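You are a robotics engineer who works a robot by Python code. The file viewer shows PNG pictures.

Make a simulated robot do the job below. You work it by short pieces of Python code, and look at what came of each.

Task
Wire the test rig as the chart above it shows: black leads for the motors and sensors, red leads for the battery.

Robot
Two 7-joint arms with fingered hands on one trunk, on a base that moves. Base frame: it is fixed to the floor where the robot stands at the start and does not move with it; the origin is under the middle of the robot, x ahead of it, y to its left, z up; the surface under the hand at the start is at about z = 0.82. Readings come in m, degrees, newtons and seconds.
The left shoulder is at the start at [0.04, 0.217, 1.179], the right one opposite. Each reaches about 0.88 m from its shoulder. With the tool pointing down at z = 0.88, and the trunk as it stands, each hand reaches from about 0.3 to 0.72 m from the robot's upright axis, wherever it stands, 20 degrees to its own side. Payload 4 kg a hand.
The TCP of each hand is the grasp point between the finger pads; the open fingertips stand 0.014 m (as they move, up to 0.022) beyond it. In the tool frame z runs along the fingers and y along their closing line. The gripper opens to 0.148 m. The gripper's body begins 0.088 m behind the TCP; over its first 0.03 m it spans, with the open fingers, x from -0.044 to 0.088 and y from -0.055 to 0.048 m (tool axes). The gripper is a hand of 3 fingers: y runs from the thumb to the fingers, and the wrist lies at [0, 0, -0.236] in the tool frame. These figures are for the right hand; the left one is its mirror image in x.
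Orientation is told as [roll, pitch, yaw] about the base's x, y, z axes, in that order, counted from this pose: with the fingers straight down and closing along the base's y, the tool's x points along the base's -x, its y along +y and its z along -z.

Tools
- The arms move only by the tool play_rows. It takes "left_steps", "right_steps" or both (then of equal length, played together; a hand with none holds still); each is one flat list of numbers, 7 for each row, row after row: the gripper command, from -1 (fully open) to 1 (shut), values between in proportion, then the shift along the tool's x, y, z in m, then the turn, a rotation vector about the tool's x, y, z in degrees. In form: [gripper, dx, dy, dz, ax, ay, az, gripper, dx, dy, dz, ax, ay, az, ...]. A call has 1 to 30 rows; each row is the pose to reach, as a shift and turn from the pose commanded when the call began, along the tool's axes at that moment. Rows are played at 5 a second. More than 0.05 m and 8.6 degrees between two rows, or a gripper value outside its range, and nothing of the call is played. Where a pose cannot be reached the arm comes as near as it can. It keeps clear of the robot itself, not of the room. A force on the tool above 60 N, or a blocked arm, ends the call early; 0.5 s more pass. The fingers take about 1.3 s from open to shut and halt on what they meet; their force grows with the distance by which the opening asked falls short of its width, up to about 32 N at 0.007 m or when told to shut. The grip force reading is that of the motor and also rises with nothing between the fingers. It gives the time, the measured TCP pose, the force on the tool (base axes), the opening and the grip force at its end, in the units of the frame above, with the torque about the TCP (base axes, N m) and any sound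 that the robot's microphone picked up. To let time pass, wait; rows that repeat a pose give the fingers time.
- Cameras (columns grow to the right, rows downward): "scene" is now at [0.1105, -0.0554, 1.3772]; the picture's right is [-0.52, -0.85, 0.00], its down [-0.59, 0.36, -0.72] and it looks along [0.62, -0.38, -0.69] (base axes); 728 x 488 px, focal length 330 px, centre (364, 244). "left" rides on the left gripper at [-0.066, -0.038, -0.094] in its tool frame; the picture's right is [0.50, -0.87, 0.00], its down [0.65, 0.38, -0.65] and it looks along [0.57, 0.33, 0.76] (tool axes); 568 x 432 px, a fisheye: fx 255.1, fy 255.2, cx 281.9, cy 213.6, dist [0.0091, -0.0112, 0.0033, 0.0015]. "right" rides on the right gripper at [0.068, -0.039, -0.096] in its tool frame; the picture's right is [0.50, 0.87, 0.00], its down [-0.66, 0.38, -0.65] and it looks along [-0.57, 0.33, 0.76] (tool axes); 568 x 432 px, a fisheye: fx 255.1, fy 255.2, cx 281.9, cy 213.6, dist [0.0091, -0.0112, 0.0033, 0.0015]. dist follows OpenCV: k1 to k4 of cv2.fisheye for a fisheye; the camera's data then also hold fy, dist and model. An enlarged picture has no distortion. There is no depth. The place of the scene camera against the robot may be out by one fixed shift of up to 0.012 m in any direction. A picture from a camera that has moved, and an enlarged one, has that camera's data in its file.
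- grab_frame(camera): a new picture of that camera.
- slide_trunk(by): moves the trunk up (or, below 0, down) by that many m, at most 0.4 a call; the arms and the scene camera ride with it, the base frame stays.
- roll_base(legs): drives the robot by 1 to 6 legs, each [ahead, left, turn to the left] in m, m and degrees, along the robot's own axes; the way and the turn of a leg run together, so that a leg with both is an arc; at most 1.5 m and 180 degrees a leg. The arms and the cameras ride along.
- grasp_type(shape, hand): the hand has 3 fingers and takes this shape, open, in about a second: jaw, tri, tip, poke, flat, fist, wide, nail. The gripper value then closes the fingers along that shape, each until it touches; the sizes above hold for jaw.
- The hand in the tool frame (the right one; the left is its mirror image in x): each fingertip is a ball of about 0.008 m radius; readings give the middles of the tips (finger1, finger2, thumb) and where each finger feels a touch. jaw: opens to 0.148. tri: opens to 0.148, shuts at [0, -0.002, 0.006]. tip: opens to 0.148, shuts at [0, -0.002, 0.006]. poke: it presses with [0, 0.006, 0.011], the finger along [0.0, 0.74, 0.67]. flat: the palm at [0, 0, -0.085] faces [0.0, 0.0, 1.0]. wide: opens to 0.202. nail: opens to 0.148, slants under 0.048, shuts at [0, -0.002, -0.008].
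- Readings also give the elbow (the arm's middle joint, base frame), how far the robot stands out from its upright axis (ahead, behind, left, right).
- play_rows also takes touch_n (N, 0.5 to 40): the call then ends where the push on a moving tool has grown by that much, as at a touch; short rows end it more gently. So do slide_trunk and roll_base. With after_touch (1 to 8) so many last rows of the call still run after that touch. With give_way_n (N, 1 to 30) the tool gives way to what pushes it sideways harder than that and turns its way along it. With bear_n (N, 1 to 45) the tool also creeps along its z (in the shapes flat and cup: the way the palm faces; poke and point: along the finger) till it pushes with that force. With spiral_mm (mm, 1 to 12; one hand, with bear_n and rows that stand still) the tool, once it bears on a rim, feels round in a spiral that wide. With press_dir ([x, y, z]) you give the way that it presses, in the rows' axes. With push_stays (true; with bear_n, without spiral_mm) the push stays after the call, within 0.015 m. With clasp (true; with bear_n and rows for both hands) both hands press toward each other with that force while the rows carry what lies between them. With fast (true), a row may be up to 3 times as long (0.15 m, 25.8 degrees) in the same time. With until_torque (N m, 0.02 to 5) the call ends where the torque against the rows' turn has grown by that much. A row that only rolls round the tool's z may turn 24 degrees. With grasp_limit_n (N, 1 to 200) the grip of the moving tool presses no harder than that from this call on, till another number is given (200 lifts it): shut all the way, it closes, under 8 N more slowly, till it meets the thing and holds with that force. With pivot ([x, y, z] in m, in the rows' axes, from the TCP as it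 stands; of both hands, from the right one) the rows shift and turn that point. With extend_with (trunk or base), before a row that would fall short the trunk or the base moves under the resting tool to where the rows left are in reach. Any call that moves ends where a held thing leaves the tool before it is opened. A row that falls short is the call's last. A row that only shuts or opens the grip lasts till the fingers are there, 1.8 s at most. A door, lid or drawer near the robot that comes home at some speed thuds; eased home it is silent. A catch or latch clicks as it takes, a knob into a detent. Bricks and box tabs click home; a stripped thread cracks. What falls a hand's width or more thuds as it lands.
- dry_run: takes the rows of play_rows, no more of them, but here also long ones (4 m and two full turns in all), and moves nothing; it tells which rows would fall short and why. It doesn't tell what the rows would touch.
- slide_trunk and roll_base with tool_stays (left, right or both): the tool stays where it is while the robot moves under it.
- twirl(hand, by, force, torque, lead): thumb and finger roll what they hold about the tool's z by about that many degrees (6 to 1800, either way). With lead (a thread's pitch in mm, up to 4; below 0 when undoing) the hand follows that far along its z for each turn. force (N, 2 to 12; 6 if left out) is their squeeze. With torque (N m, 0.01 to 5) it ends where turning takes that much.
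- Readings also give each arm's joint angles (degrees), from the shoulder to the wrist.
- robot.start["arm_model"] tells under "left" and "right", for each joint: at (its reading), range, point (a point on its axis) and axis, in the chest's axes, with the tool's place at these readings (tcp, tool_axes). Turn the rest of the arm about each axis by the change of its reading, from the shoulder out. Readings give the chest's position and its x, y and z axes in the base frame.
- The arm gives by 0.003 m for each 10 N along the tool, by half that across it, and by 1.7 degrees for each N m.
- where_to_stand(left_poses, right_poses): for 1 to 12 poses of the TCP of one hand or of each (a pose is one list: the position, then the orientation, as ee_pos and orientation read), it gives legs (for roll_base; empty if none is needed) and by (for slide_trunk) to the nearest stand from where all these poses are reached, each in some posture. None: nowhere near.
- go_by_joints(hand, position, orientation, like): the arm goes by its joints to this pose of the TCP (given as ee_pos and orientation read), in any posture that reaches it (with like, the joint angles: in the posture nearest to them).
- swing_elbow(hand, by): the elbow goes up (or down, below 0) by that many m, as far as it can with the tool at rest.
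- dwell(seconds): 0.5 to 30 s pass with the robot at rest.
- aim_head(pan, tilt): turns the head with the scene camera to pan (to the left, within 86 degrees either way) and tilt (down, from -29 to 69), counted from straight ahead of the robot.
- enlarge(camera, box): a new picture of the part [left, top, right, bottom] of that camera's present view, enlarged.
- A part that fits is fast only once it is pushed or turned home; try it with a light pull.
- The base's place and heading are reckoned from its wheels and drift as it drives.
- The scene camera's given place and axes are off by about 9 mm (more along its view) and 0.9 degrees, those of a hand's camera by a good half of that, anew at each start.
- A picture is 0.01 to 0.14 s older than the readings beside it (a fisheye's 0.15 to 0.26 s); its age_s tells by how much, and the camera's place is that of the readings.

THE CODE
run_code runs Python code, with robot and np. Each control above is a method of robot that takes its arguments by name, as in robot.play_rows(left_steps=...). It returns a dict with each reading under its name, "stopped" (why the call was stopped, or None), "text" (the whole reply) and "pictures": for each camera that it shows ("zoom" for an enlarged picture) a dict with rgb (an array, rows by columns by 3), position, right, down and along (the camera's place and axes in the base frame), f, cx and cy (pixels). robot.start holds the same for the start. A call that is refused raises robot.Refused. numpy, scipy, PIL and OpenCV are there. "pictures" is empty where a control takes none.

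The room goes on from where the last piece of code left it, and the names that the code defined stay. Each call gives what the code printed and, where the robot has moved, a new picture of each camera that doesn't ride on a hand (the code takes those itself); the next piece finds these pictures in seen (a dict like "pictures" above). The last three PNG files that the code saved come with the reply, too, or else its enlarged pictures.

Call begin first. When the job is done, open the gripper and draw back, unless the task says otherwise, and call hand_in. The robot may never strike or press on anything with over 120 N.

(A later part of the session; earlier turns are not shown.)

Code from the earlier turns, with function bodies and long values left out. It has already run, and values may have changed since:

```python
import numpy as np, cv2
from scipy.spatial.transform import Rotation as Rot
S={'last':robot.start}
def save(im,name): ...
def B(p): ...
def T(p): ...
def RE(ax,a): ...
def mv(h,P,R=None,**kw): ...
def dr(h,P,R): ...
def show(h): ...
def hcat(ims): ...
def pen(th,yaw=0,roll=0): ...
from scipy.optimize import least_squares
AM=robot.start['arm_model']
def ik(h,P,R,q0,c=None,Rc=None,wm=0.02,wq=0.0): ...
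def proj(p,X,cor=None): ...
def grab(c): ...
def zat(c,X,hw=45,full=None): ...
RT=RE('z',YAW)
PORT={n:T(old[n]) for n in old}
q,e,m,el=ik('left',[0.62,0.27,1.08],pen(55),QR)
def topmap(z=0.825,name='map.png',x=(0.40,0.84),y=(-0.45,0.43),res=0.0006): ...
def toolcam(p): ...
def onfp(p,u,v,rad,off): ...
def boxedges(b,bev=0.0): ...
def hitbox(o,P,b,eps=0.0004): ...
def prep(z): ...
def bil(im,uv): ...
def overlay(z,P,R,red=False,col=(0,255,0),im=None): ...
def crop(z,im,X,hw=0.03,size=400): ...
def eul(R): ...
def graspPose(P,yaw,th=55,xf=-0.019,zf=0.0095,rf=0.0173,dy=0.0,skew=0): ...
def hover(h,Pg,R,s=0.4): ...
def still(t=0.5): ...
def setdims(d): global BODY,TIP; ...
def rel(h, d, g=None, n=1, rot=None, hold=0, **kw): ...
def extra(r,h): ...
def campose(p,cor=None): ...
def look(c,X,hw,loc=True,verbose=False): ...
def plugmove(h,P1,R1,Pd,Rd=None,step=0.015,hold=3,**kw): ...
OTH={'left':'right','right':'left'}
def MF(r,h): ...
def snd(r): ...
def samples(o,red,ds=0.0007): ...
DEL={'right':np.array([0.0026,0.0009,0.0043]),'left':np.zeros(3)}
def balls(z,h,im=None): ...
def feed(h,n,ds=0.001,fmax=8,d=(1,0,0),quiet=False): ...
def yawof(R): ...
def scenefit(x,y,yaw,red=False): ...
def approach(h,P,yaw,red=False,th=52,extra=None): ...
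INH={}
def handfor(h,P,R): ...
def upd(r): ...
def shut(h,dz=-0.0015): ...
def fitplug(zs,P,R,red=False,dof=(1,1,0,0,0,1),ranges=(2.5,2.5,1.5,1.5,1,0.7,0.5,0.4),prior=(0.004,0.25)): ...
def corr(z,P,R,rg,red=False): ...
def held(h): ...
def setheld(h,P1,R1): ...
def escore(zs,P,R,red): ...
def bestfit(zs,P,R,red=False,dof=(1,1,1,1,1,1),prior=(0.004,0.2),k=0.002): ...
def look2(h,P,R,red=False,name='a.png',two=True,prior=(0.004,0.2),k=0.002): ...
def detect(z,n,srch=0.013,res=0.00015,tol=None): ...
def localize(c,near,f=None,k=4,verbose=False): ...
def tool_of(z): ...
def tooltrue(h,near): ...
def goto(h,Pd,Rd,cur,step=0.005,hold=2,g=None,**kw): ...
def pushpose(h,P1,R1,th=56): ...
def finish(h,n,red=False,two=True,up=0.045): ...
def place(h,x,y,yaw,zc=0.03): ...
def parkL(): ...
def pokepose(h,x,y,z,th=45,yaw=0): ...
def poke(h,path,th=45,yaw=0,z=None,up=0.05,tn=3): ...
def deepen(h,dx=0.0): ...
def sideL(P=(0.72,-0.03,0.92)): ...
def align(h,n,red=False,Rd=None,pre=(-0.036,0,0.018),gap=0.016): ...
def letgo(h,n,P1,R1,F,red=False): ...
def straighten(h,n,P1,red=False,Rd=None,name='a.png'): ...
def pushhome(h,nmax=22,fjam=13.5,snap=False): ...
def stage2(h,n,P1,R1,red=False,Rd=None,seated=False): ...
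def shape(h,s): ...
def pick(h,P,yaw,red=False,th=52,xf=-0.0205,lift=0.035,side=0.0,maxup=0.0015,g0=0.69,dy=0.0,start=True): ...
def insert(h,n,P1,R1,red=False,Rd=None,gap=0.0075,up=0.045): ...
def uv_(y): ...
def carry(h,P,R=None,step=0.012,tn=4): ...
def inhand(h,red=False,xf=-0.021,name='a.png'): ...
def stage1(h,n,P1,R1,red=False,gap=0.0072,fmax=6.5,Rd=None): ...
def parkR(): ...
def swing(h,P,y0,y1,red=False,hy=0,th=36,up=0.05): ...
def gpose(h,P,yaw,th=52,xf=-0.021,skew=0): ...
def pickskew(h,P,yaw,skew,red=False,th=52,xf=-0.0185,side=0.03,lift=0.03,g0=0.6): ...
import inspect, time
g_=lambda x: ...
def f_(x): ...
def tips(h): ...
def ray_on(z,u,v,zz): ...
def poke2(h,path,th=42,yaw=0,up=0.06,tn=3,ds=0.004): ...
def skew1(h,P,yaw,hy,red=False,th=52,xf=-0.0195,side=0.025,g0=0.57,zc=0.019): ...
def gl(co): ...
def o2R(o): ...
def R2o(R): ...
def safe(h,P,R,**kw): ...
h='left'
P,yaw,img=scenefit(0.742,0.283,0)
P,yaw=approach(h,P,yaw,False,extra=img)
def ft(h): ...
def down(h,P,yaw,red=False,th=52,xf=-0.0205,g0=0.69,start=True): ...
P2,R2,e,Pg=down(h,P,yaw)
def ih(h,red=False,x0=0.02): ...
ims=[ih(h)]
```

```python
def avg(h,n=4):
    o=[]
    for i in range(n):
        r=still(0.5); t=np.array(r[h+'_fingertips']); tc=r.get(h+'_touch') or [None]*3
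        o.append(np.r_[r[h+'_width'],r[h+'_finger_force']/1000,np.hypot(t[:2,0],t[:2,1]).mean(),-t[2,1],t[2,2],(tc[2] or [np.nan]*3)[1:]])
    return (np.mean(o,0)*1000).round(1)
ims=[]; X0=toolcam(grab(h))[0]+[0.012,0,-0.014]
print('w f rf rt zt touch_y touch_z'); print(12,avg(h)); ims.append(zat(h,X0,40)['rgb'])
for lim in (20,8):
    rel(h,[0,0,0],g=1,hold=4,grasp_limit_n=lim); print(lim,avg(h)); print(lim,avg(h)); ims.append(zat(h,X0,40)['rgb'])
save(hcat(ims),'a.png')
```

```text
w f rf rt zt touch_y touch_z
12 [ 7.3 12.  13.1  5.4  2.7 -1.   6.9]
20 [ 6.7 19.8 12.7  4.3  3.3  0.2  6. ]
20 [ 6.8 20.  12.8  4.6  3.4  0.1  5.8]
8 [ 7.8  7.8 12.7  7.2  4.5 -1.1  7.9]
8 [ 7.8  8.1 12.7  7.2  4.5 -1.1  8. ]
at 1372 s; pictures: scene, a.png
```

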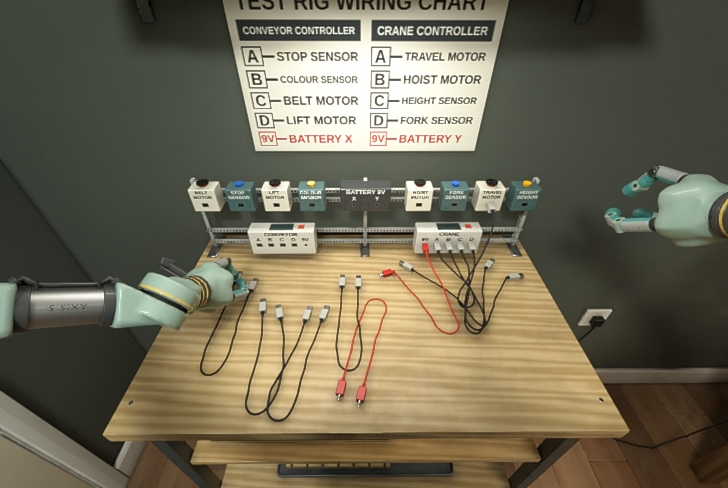

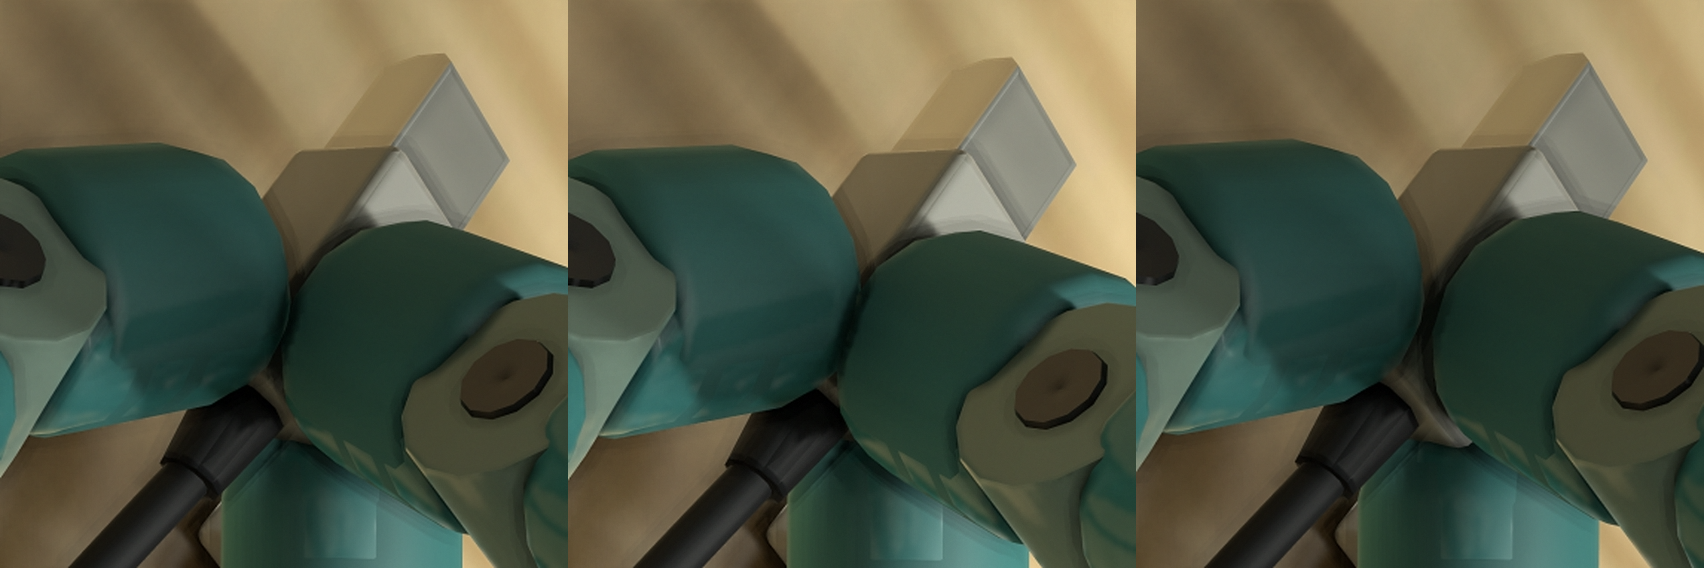

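```python
rel(h,[0,0,0],g=1,hold=3,grasp_limit_n=14)
INH[h]=(pen(56).T@np.array([0.024,0.002,-0.0135]),pen(54).T)
P_,R_=held(h); z=zat(h,P_,50)
P1,R1,sc,n,e=bestfit([z],P_,R_,False,prior=(0.002,0.1),k=0.002); S['zs']=[z]; setheld(h,P1,R1); print(sc,n,e); save(overlay(z,P1,R1),'a.png')
print(dr(h,[0.78,0.34,0.845],pen(52,30))[:200]); print(dr(h,[0.75,0.36,0.845],pen(52,50))[:200])
place(h,0.770,0.343,16,zc=0.022)
parkL(); im=topmap(y=(0.0,0.42),x=(0.42,0.84),res=0.0005)
```

```text
inhand [ 0.0241  0.0039 -0.0091] [-7.1 -6.   0.9]
0.967741935483871 62 3.1746032
every row is in reach
left fingertips at the last pose, as now bent (base frame): [[0.851, 0.051, 0.839], [0.854, 0.027, 0.838], [0.856, 0.039, 0.848]]
every row is in reach
left fingertips at the last pose, as now bent (base frame): [[0.826, 0.079, 0.839], [0.837, 0.058, 0.838], [0.835, 0.07, 0.848]]
STOP stopped in row 6 (left hand): the force on the tool changed by as much as was asked; the commanded pose now lies on the row's line, as far along as the tool got
at 1383 s; pictures: scene, a.png, map.png
```

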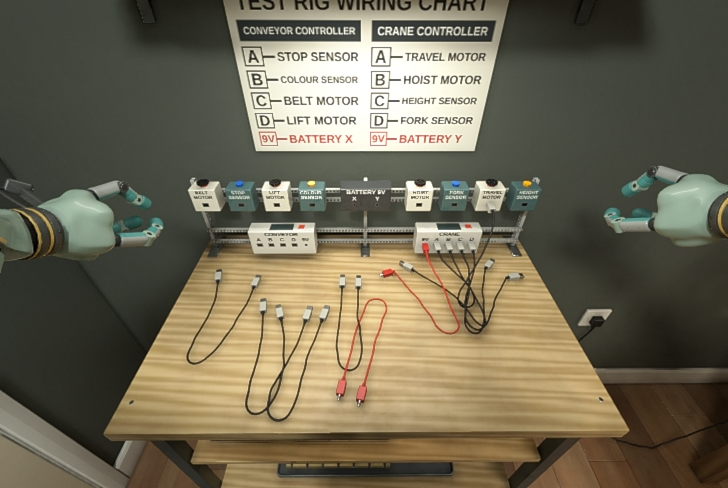

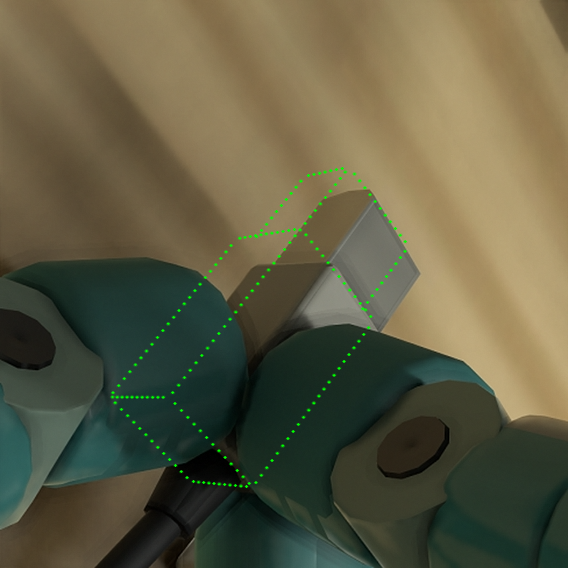

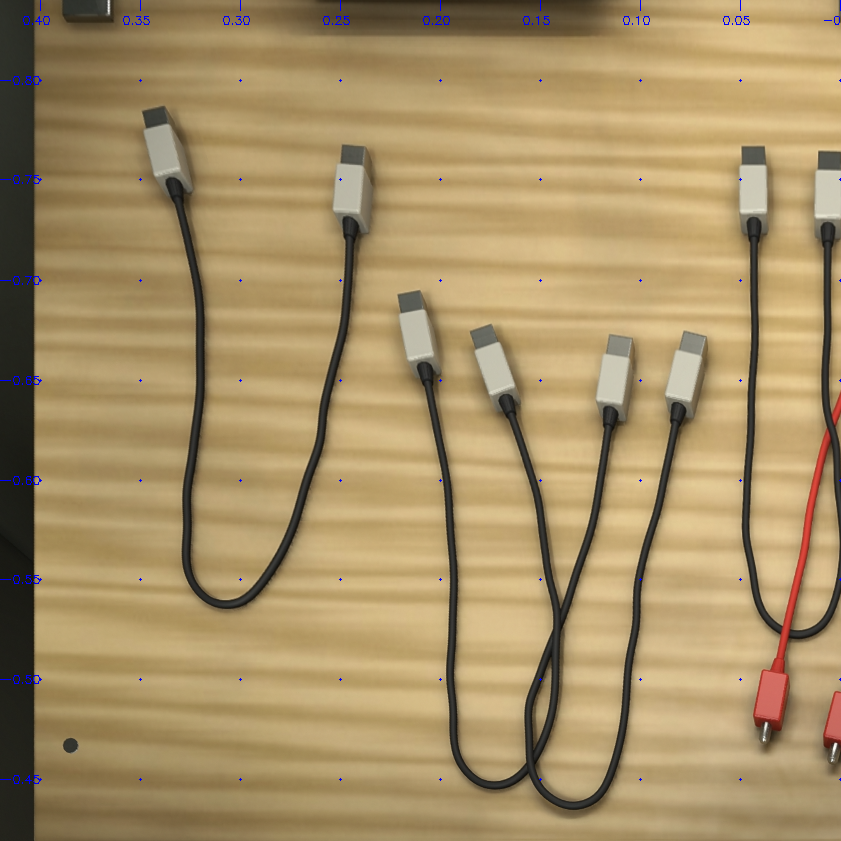

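```python
zz=S['zs'][0]; prep(zz); im=zz['rgb'].copy(); im[zz['occ']]=(im[zz['occ']]*0.5+[120,0,0]).astype(np.uint8)
L=np.clip(zz['lab'][...,0]*1.8,0,255).astype(np.uint8)
save(hcat([im,np.dstack([L]*3)]),'a.png'); print(zz['rgb'][240,385],zz['rgb'][290,280],zz['rgb'][230,330],zz['rgb'][150,200],zz['rgb'][330,150],zz['rgb'][400,320])
```

```text
[115 115 104] [75 66 47] [108  91  62] [141 122  89] [31 55 51] [23 42 33]
at 1383 s; pictures: a.png
```

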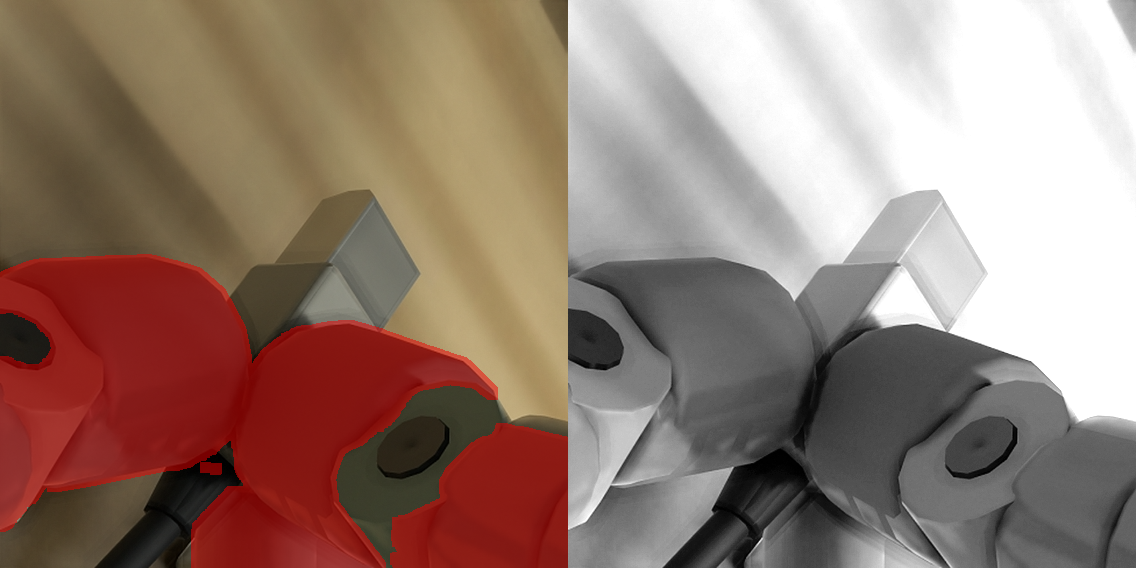

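```python
pts3=np.array([[0.0107,0.00595,0.00405],[0.0107,-0.00595,0.00405],[0,0.00695,0.00605],[0,0.00695,-0.00605],[0.0107,0.00595,-0.00405]])
pts2=np.array([[373,201],[419,272],[333,262],[250,265],[324,200]])
Pt,Rt=tool_of(zz); Rn=Rt@pen(56).T
def ff(x):
    Pq=Pt+Rn@x[:3]; Rq=Rn@Rot.from_rotvec(x[3:]).as_matrix()
    return np.r_[(proj(zz,Pq+pts3@Rq.T)-pts2).ravel()/2,(x[:3]-[0.022,0.002,-0.0138])/0.004,x[3:]/0.1]
sol=least_squares(ff,np.array([0.022,0.002,-0.0138,0,0,0]),x_scale=[.001]*3+[.03]*3); print(sol.x[:3].round(4),np.degrees(sol.x[3:]).round(1),sol.fun[:10].round(1))
Pq=Pt+Rn@sol.x[:3]; Rq=Rn@Rot.from_rotvec(sol.x[3:]).as_matrix()
P1,R1,sc,n=fitplug([zz],Pq,Rq,False,dof=(1,1,1,1,1,1),ranges=(1,.7,.5),prior=(0.002,0.1)); print((Rn.T@(P1-Pt)).round(4),eul(Rn.T@R1),sc,n,escore([zz],P1,R1,False))
save(hcat([overlay(zz,Pt+Rn@[0.024,0.002,-0.0135],Rt@pen(54).T),overlay(zz,P1,R1)]),'a.png')
```

```text
[ 0.0243 -0.0007 -0.0095] [ 1.5 -4.2  2.9] [-0.5 -1.   1.   1.4 -0.3  0.8  2.2 -1.4 -2.4  0.2]
[ 0.0244 -0.0002 -0.0091] [ 1.  -5.4  2.9] 0.9067796610169492 118 5.4089255
at 1383 s; pictures: a.png
```

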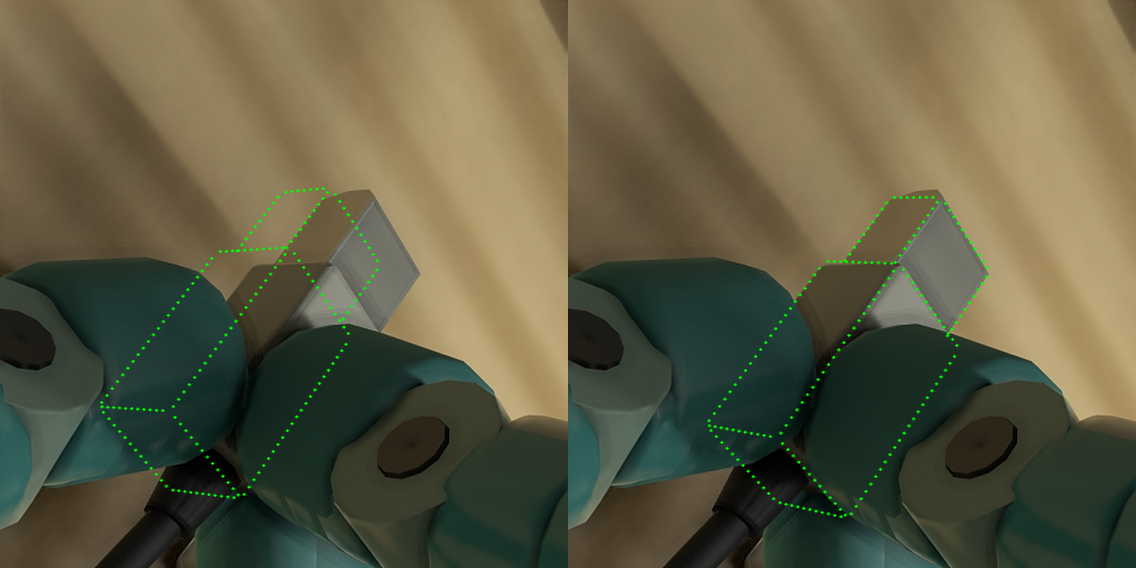

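```python
def widefit(zs,P,R,red=False,k=0.0035,prior=(0.004,0.2),dof=(1,1,1,1,1,1)):
    out=[]
    for d in np.array(np.meshgrid([-1,0,1],[-1,0,1],[-1,0,1] if dof[2] else [0])).reshape(3,-1).T:
        if abs(d).sum()==3: continue
        P1,R1,sc,n=fitplug(zs,P+R@(d*k),R,red,dof=dof,ranges=(2,1.3,0.7),prior=prior); out.append((escore(zs,P1,R1,red)*n**0.25,P1,R1))
    e,P1,R1=max(out,key=lambda o:o[0])
    P1,R1,sc,n=fitplug(zs,P1,R1,red,dof=dof,ranges=(1,0.7,0.5,0.4),prior=prior)
    return P1,R1,sc,n,escore(zs,P1,R1,red)
t0=time.time(); o_=widefit([zz],Pt+Rn@[0.022,0.001,-0.012],Rt@pen(54).T); print((Rn.T@(o_[0]-Pt)).round(4),eul(Rn.T@o_[1]),o_[2:],time.time()-t0)
qn=np.array([72.7,20.5,-77.5,88.2,44.6,-97.2,-78.6])
print(AM['right']['rg'].T)
for ro in (0,30,60,90,-45,-90):
    Rr=pen(54,0,ro); Pr=PORT['hoist']-[0.012,0,0]-RE('x',ro)@[0.021,0,-0.012]
    q,e,m,el=ik('right',B(Pr),RT@Rr,qn if ro in(0,-45) else q,wq=0.01); print(ro,q.round(0),round(e,4),round(m,1),T(el).round(2))
print(dr('right',PORT['hoist']-[0.012,0,0]-RE('x',90)@[0.021,0,-0.012],pen(54,0,90))[:300])
```

```text
[ 0.0244 -0.0003 -0.0091] [ 0.8 -5.6  2.8] (0.9396551724137931, 116, np.float32(5.4162908)) 4.191298723220825
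[[ -66.  -23. -147.    2. -164. -164. -172.]
 [ 170.  147.  147.  144.  164.  164.  172.]]
0 [ 63.  58. -63. 109.  55. -91. -83.] 0.0001 34.7 [ 0.47 -0.37  1.1 ]
30 [ 53.  67. -56. 108.  49. -57. -77.] 0.0 35.6 [ 0.42 -0.42  1.1 ]
60 [ 33.  69. -41. 103.  36. -24. -65.] 0.0 40.9 [ 0.39 -0.44  1.08]
90 [ 16.  58. -22.  95.  33.   1. -64.] 0.0 49.2 [ 0.36 -0.42  1.  ]
-45 [  75.   44.  -86.  102.   60. -128.  -85.] 0.0001 36.1 [ 0.52 -0.29  1.12]
-90 [  56.   33.  -75.   89.   28. -140. -121.] 0.0001 23.7 [ 0.5  -0.23  1.02]
every row is in reach
right fingertips at the last pose, as now bent (base frame): [[0.691, -0.403, 0.963], [0.691, -0.403, 1.003], [0.7, -0.436, 0.983]]
at 1383 s; pictures: scene
```

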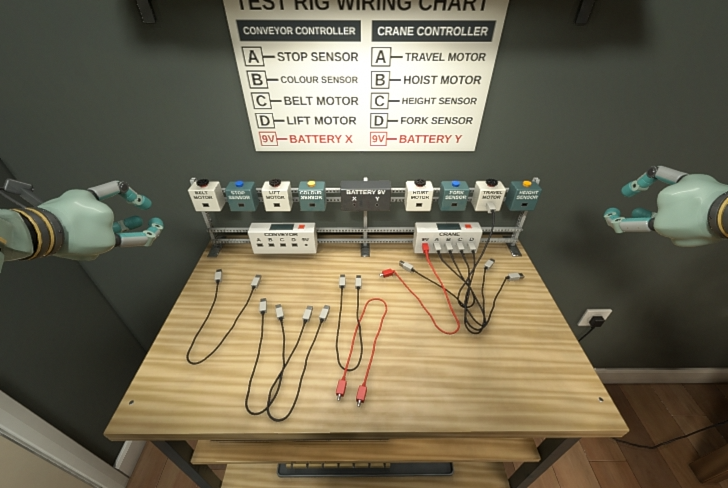

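```python
h='right'; RS=RE('x',90)
def sidefit(h,P,yaw,roll=90,two=True,hw=62):
    R=RE('z',yaw)@RE('x',roll); zs=[look(h,P-R[:,0]*0.008,hw,loc=False)]
    if two: zs.append(zat(OTH[h],P-R[:,0]*0.008,35))
    c=[bestfit(zs,P,RE('z',a_)@R,False,dof=(1,1,0,0,0,1),k=0.003,prior=(0.01,0.3)) for a_ in (0,-8,8)]
    P1,R1,sc,n,e=max(c,key=lambda a:a[4]); print('fit',P1.round(4),eul(R1),round(sc,2),n,round(e,2),MF(S['last'],h).round(1))
    print(((tips(h)-P1)@RE('z',yawof(R1))).round(4))
    save(hcat([grab(h)['rgb']]+[overlay(z,P1,R1) for z in zs]),'a.png'); return P1,yawof(R1)
P=np.array([0.7982,-0.1051,0.826]); yaw=49.2; hy=22
Pg,Rg=gpose(h,P,yaw,52,-0.035,hy-yaw); sv=RE('z',hy)@np.array([0,0.03,0])
safe(h,[0.68,-0.10,1.08],pen(55,10),g=0.57); safe(h,[0.73,-0.09,0.97],pen(52,hy))
safe(h,Pg+sv+[0,0,0.06],Rg,step=0.025); sideL((0.71,0.065,0.91)); still(0.5)
cur=toolcam(grab(h)); r=goto(h,Pg+sv+[0,0,0.021],Rg,cur,step=0.006,hold=0,touch_n=3)
assert not r['stopped']
r=rel(h,-sv,n=8,touch_n=3); still(0.6)
P,yaw=sidefit(h,P,yaw)
```

```text
fit [ 0.7991 -0.111   0.826 ] [90.   0.  56.1] 0.91 329 3.24 [-0.   1.  -0.1]
[[-0.0421 -0.0069  0.018 ]
 [-0.0191  0.0271  0.0189]
 [-0.0125 -0.002   0.0468]]
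at 1398 s; pictures: scene, a.png
```

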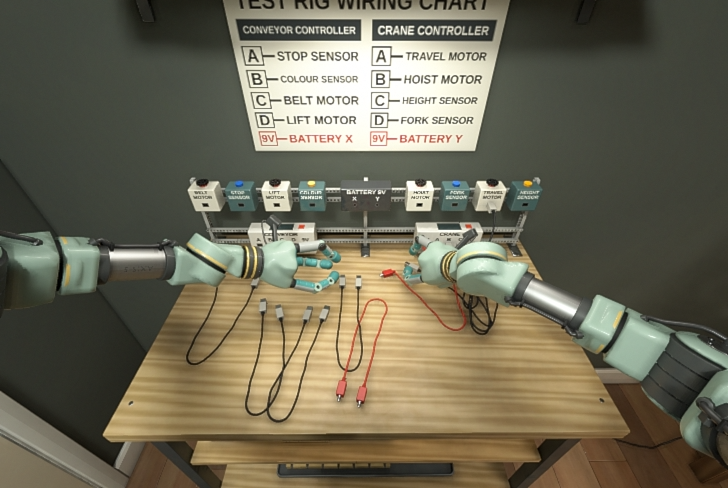

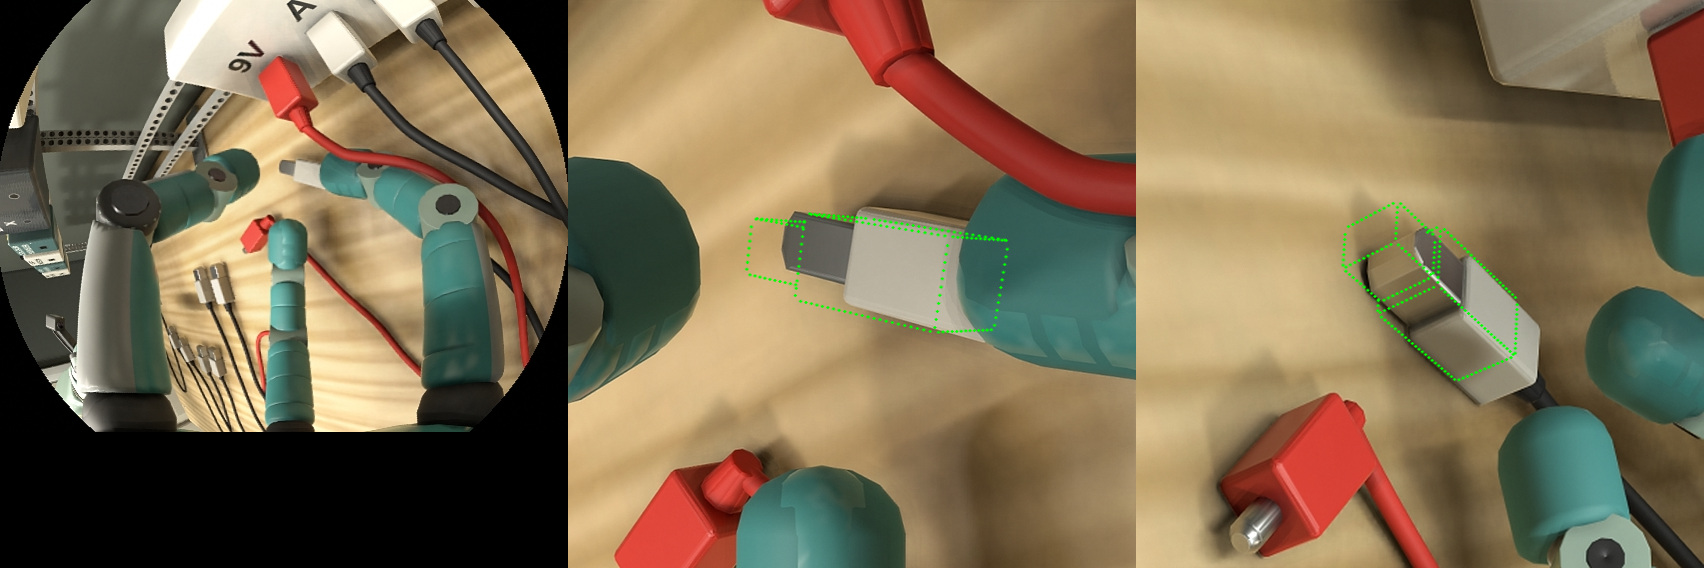

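```python
P,yaw=sidefit(h,np.array([0.7955,-0.1185,0.826]),55)
zr=zat('left',[0.77,-0.06,0.825],35)
o_=max([widefit([zr,zat(h,[0.77,-0.06,0.825],50)],np.array([0.762,-0.055,0.825]),RE('z',a_),True,k=0.005,prior=(0.02,0.4),dof=(1,1,0,0,0,1)) for a_ in (105,125)],key=lambda a:a[4]); print(o_[0].round(4),eul(o_[1]),o_[2:])
save(hcat([overlay(zr,o_[0],o_[1],True),zat('left',[0.72,-0.17,0.87],90)['rgb']]),'b.png')
```

```text
fit [ 0.795  -0.1184  0.826 ] [90.   0.  53.9] 0.79 434 4.6 [-0.   1.  -0.1]
[[-0.0333 -0.0074  0.018 ]
 [-0.0117  0.0274  0.0189]
 [-0.0039 -0.0014  0.0468]]
[ 0.7656 -0.0524  0.825 ] [  0.    0.  112.3] (0.9516129032258065, 372, np.float32(5.3949895))
at 1398 s; pictures: a.png, b.png
```

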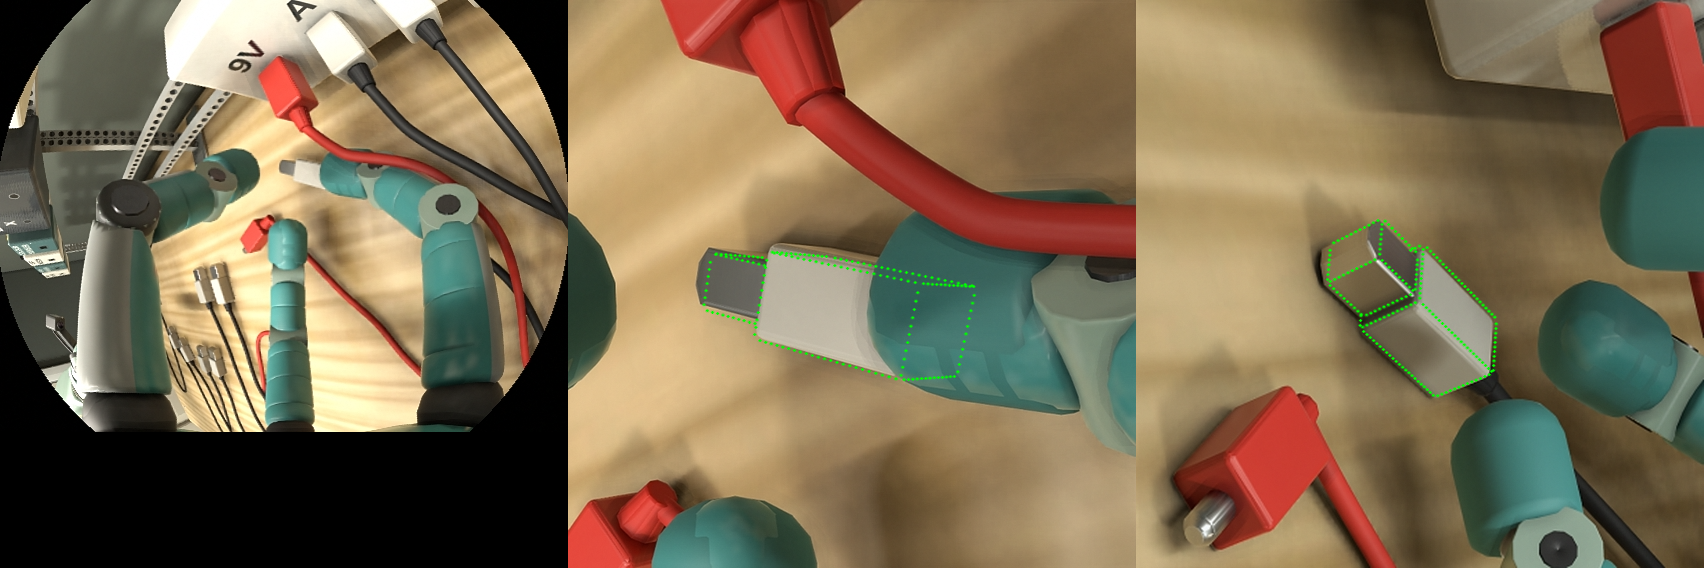

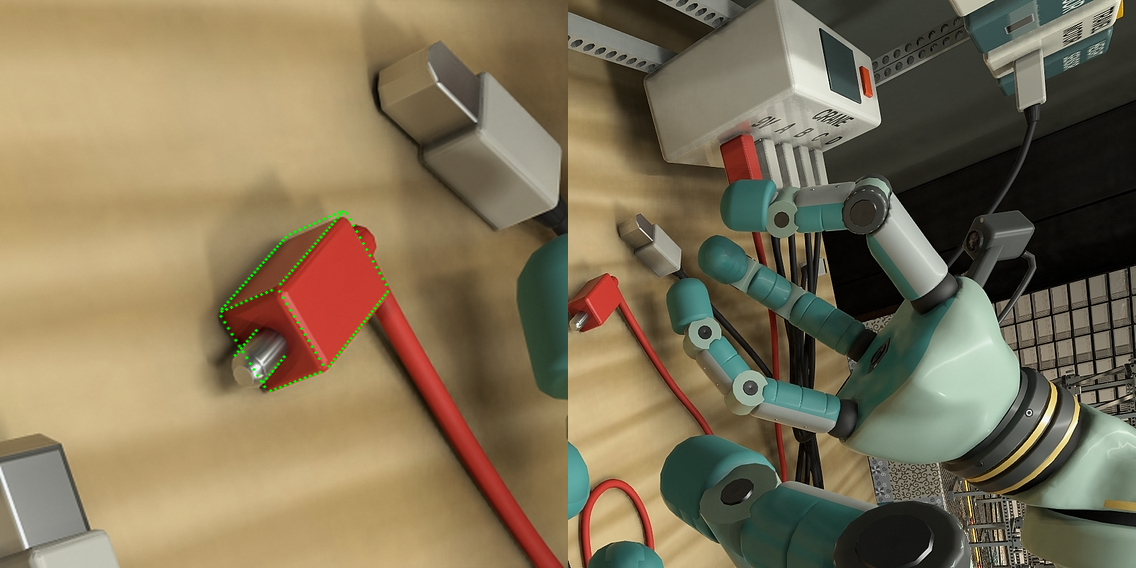

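```python
def pf(al,lat,dz=0): return np.r_[al*uv_(yaw)+lat*uv_(yaw+90),dz]
r=rel(h,pf(0.002,-0.008,-0.004),n=4,touch_n=3)
r=rel(h,[0,0,-0.0125],n=6,touch_n=2.5); still(0.5)
P,yaw=sidefit(h,P,yaw); print(ft(h))
```

```text
fit [ 0.7945 -0.1222  0.826 ] [90.  -0.  52.9] 0.8 401 4.43 [-0.1  0.6  0. ]
[[-0.0262 -0.0136  0.0016]
 [-0.0052  0.0216  0.0027]
 [ 0.003  -0.0071  0.0306]]
w 0.0320 f 0.1 r=[0.0241 0.0232 0.024 ] z=[0.0062 0.0055 0.0055] F=[-0.1  0.6  0. ] touch=None
at 1402 s; pictures: scene, a.png
```

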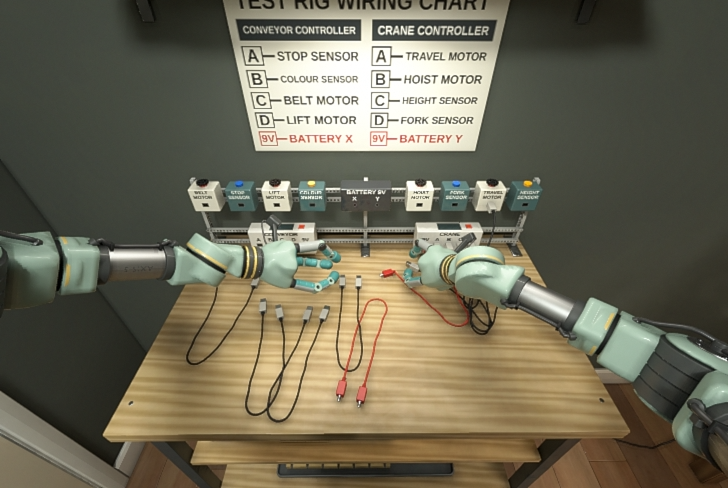

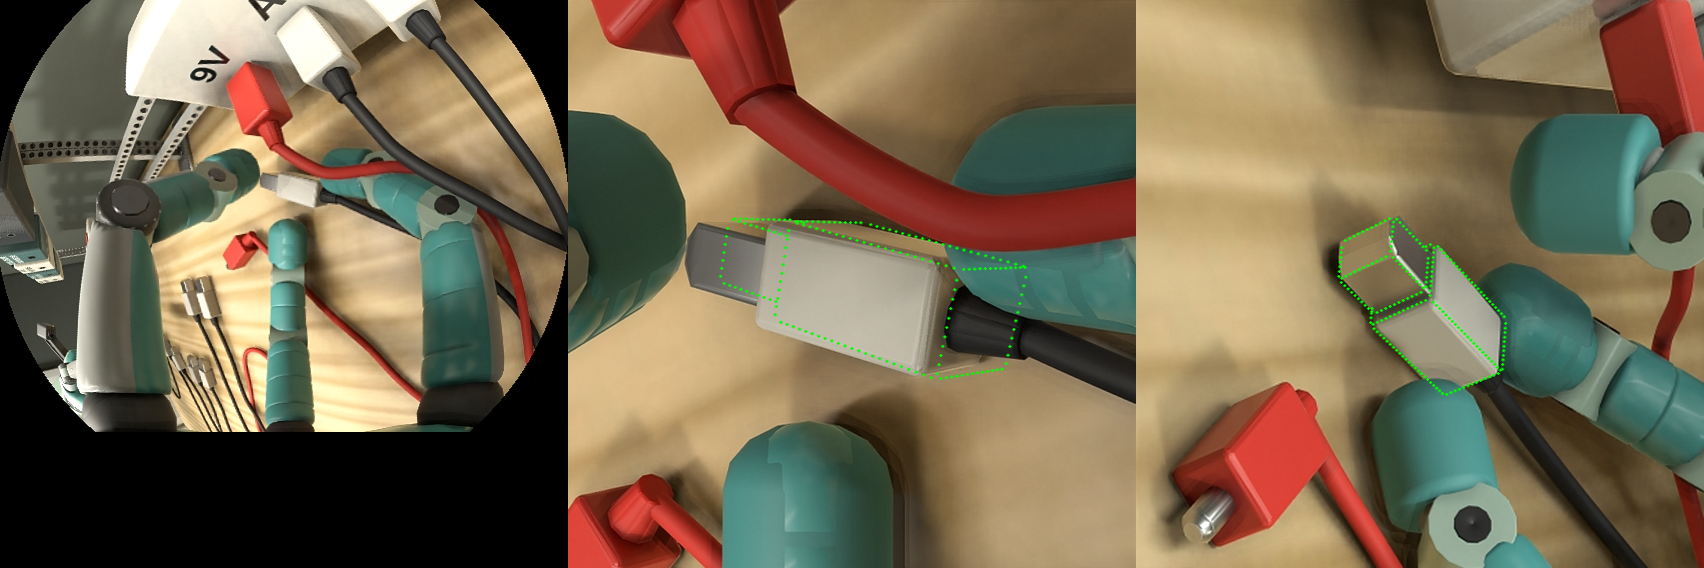

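```python
r=rel(h,pf(0.0015,0.014,0),n=7,rot=[0,0,11],hold=1,touch_n=3); still(0.5); hy=33
P,yaw=sidefit(h,P+pf(0,0.011),yaw+3); print(ft(h))
```

```text
fit [ 0.7858 -0.1108  0.826 ] [90.   0.  58.5] 0.94 395 4.58 [-0.9 -0.3  0.1]
[[-0.0261 -0.0128  0.0041]
 [-0.0089  0.0229  0.005 ]
 [ 0.0019 -0.005   0.0328]]
w 0.0319 f 0.0 r=[0.0228 0.0232 0.024 ] z=[0.006  0.0055 0.0055] F=[-0.9 -0.3  0.1] touch=None
at 1404 s; pictures: scene, a.png
```

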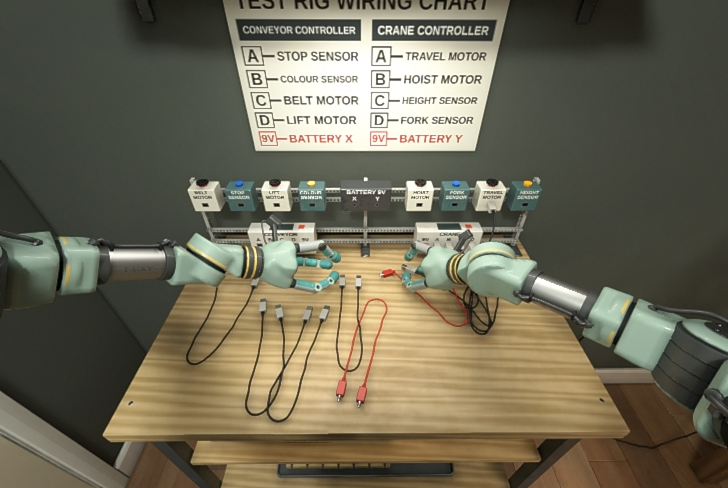

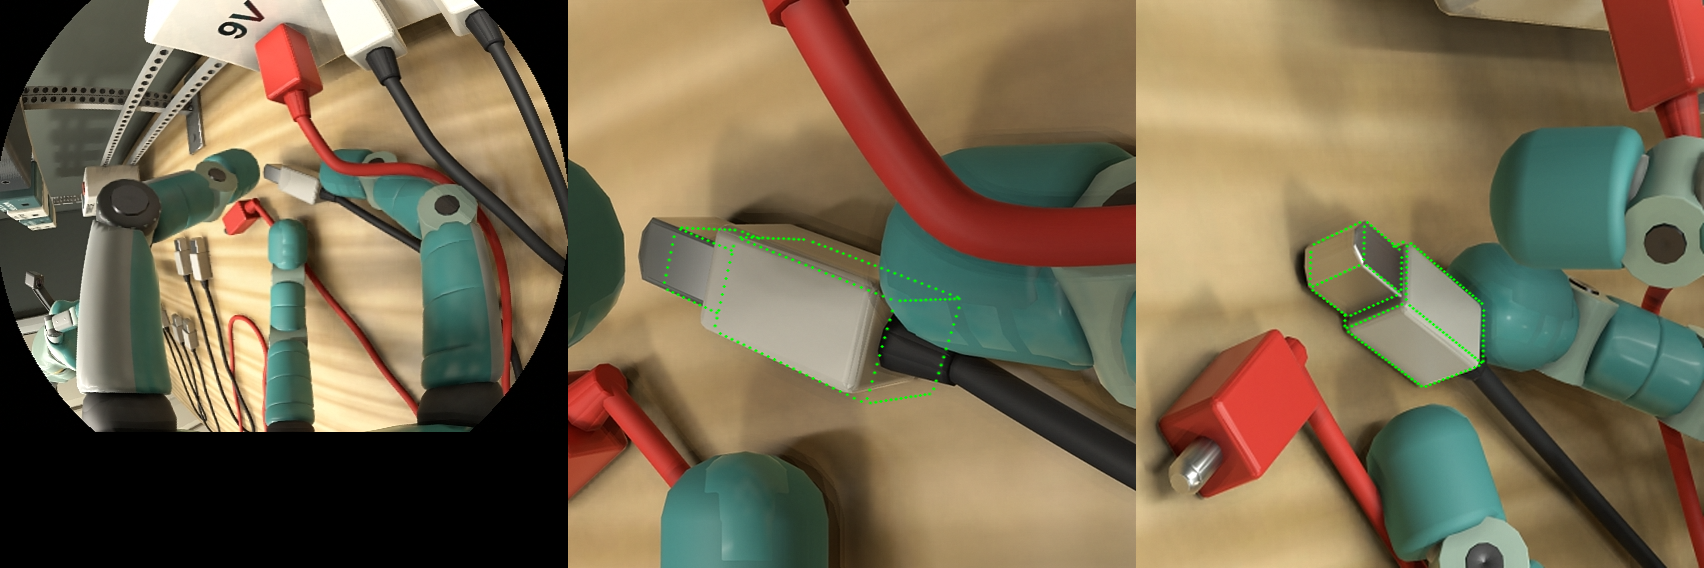

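```python
r=rel(h,pf(0.0035,-0.0045,0),n=3,hold=1,touch_n=3)
r=rel(h,[0,0,0],g=0.68,hold=3)
r=rel(h,[0,0,-0.008],n=8,touch_n=2); still(); print(ft(h))
r=rel(h,[0,0,0.0003],g=0.75,hold=4); print(ft(h))
r=rel(h,[0,0,-0.003],n=4,touch_n=1.5); still()
r=rel(h,[0,0,0.0003],g=0.80,hold=4); print(ft(h))
P,yaw=sidefit(h,P+pf(0,-0.002),yaw-12)
```

```text
STOP stopped in row 8 (right hand): the force on the tool changed by as much as was asked; the commanded pose now lies on the row's line, as far along as the tool got
w 0.0233 f 0.1 r=[0.0193 0.0198 0.0195] z=[0.0059 0.0063 0.0059] F=[-0.3  0.   1.4] touch=[[0.0191, 0.0169, 0.0104], None, None]
STOP stopped in row 5 (right hand): the held thing left the tool; the commanded pose is now the measured one
w 0.0173 f 0.1 r=[0.0182 0.0173 0.0165] z=[0.0065 0.0063 0.0059] F=[-0.4 -0.3 -0. ] touch=None
STOP stopped in row 4 (right hand): the force on the tool changed by as much as was asked; the commanded pose now lies on the row's line, as far along as the tool got
w 0.0133 f 2.0 r=[0.013  0.0142 0.0084] z=[0.005  0.0048 0.0039] F=[-0.8 -0.2 -0.1] touch=[[0.006, 0.0065, 0.0044], [-0.0068, 0.0034, 0.006], [0.0, -0.0039, 0.0078]]
fit [ 0.7883 -0.1165  0.826 ] [90.  -0.  41.8] 0.86 293 4.02 [-0.8 -0.2 -0.1]
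[[-0.0105 -0.01    0.0049]
 [-0.0069  0.015   0.0048]
 [-0.0014  0.0005  0.0161]]
at 1415 s; pictures: scene, a.png
```

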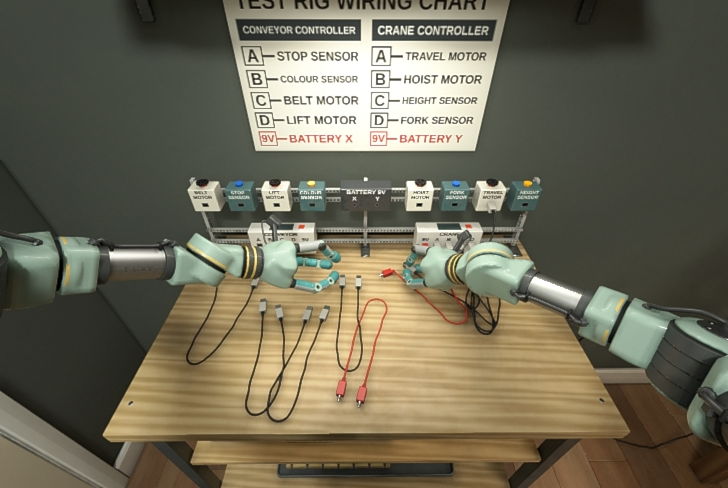

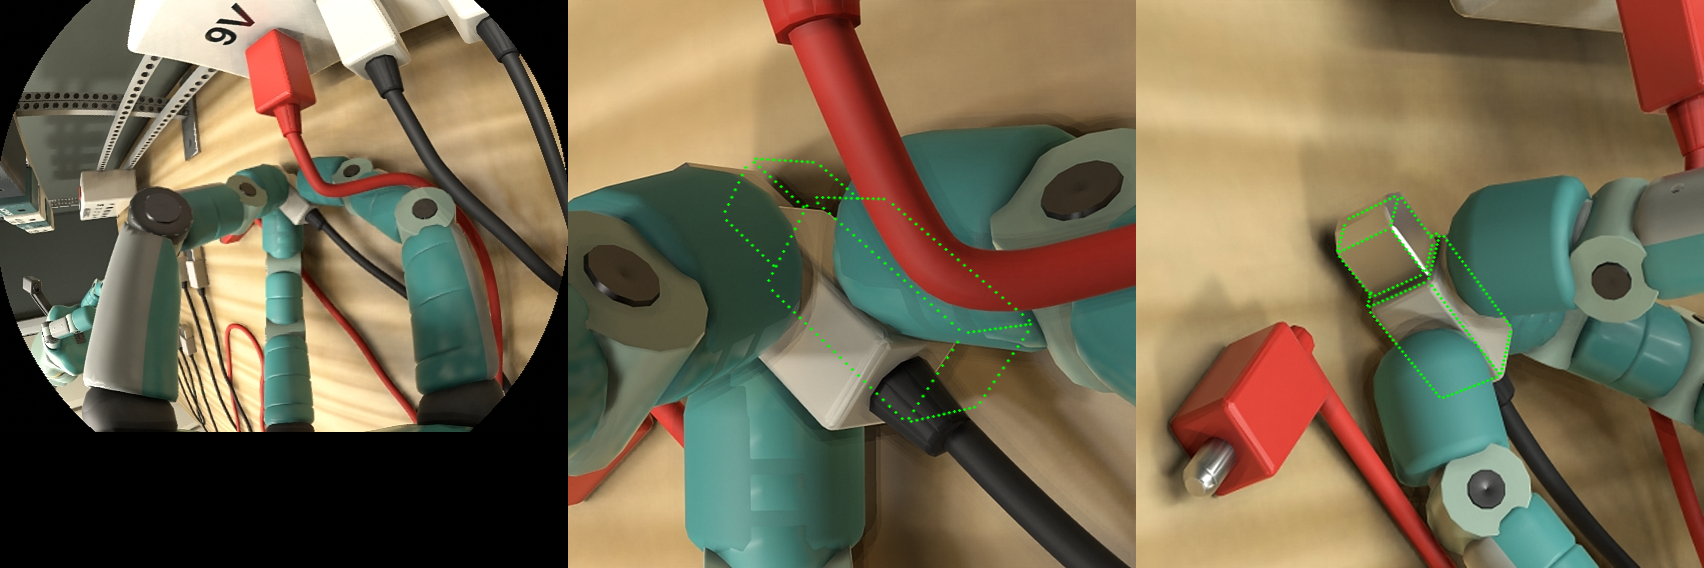

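```python
zs=[look(h,P,55,loc=False),look('left',P,35,loc=True)]
P1,R1,sc,n,e=widefit(zs,P+pf(0.002,0.003),RE('z',42)@RS,False,k=0.0025); print(P1.round(4),eul(R1),sc,n,e)
print(((tips(h)-P1)@RE('z',yawof(R1))).round(4))
save(hcat([overlay(z,P1,R1) for z in zs]),'a.png')
```

```text
[ 0.789  -0.1103  0.8298] [92.  -1.  43.1] 0.8977272727272727 264 4.71156
[[-0.0154 -0.0138  0.0011]
 [-0.0112  0.0111  0.001 ]
 [-0.006  -0.0035  0.0123]]
at 1415 s; pictures: a.png
```

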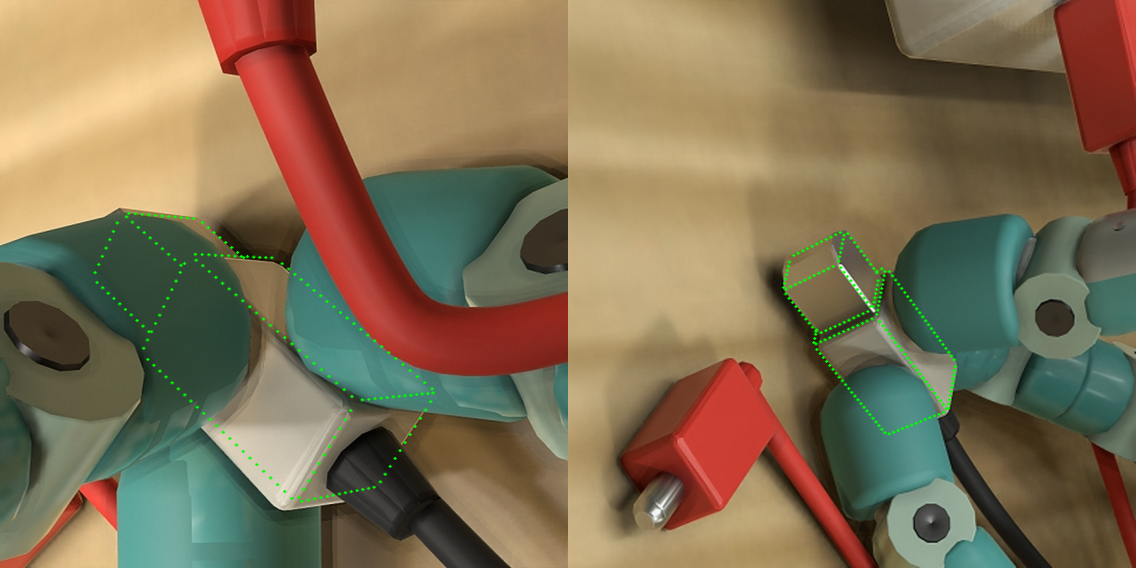

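```python
S['zs']=zs; setheld(h,P1,R1)
r=rel(h,[0,0,0.003],g=0.85,hold=3,grasp_limit_n=14); print(ft(h))
r=rel(h,[0,0,0.002],g=1,hold=4,grasp_limit_n=14); print(ft(h))
r=rel(h,[-0.008,0.018,0.012],n=5,hold=2,touch_n=4); print(ft(h))
def refit(h,red=False,k=0.0025,name='a.png',wide=True):
    P_,R_=held(h); f=grab(OTH[h]); dist=np.linalg.norm(campose(f)[0]-P_)
    zs=[z for z in (look(h,P_,55),look(OTH[h],P_,float(np.clip(9/dist,25,55)))) if z is not None]
    P1,R1,sc,n,e=(widefit if wide else bestfit)(zs,P_,R_,red,k=k); S['zs']=zs; print('plug',P1.round(4),eul(R1),round(sc,2),n,round(e,2)); setheld(h,P1,R1)
    save(hcat([overlay(z,P1,R1,red) for z in zs]),name); return P1,R1
P1,R1=refit(h); print(((tips(h)-P1)@RE('z',yawof(R1))).round(4))
```

```text
inhand [ 0.0172  0.0028 -0.0102] [91.1 -5.1 10.5]
STOP stopped in row 2 (right hand): the held thing left the tool; the commanded pose is now the measured one
w 0.0104 f 0.0 r=[0.0162 0.0158 0.0128] z=[0.0073 0.0074 0.0055] F=[-1.   0.5 -0.3] touch=[[0.0075, 0.0084, 0.0059], [-0.0072, 0.007, 0.008], None]
w 0.0018 f 13.9 r=[0.0135 0.0133 0.0026] z=[0.0051 0.0047 0.0045] F=[-0.3 -0.1 -0.1] touch=[[0.0066, 0.0051, 0.0047], [-0.0066, 0.0053, 0.0063], [-0.0001, 0.001, 0.0078]]
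w 0.0017 f 14.2 r=[0.0123 0.0133 0.0026] z=[0.0058 0.0047 0.0045] F=[-0.1  0.1  0. ] touch=[[0.0067, 0.0055, 0.0058], [-0.0077, 0.0053, 0.0069], [-0.0001, 0.0009, 0.007]]
plug [ 0.7803 -0.0948  0.8387] [94.   6.6 39.7] 0.95 250 4.71
inhand [ 0.0155  0.0019 -0.0137] [93.3  2.5  6.9]
[[-0.0122 -0.0139  0.0049]
 [-0.011   0.0094  0.0046]
 [-0.0073 -0.003   0.0114]]
at 1419 s; pictures: scene, a.png
```

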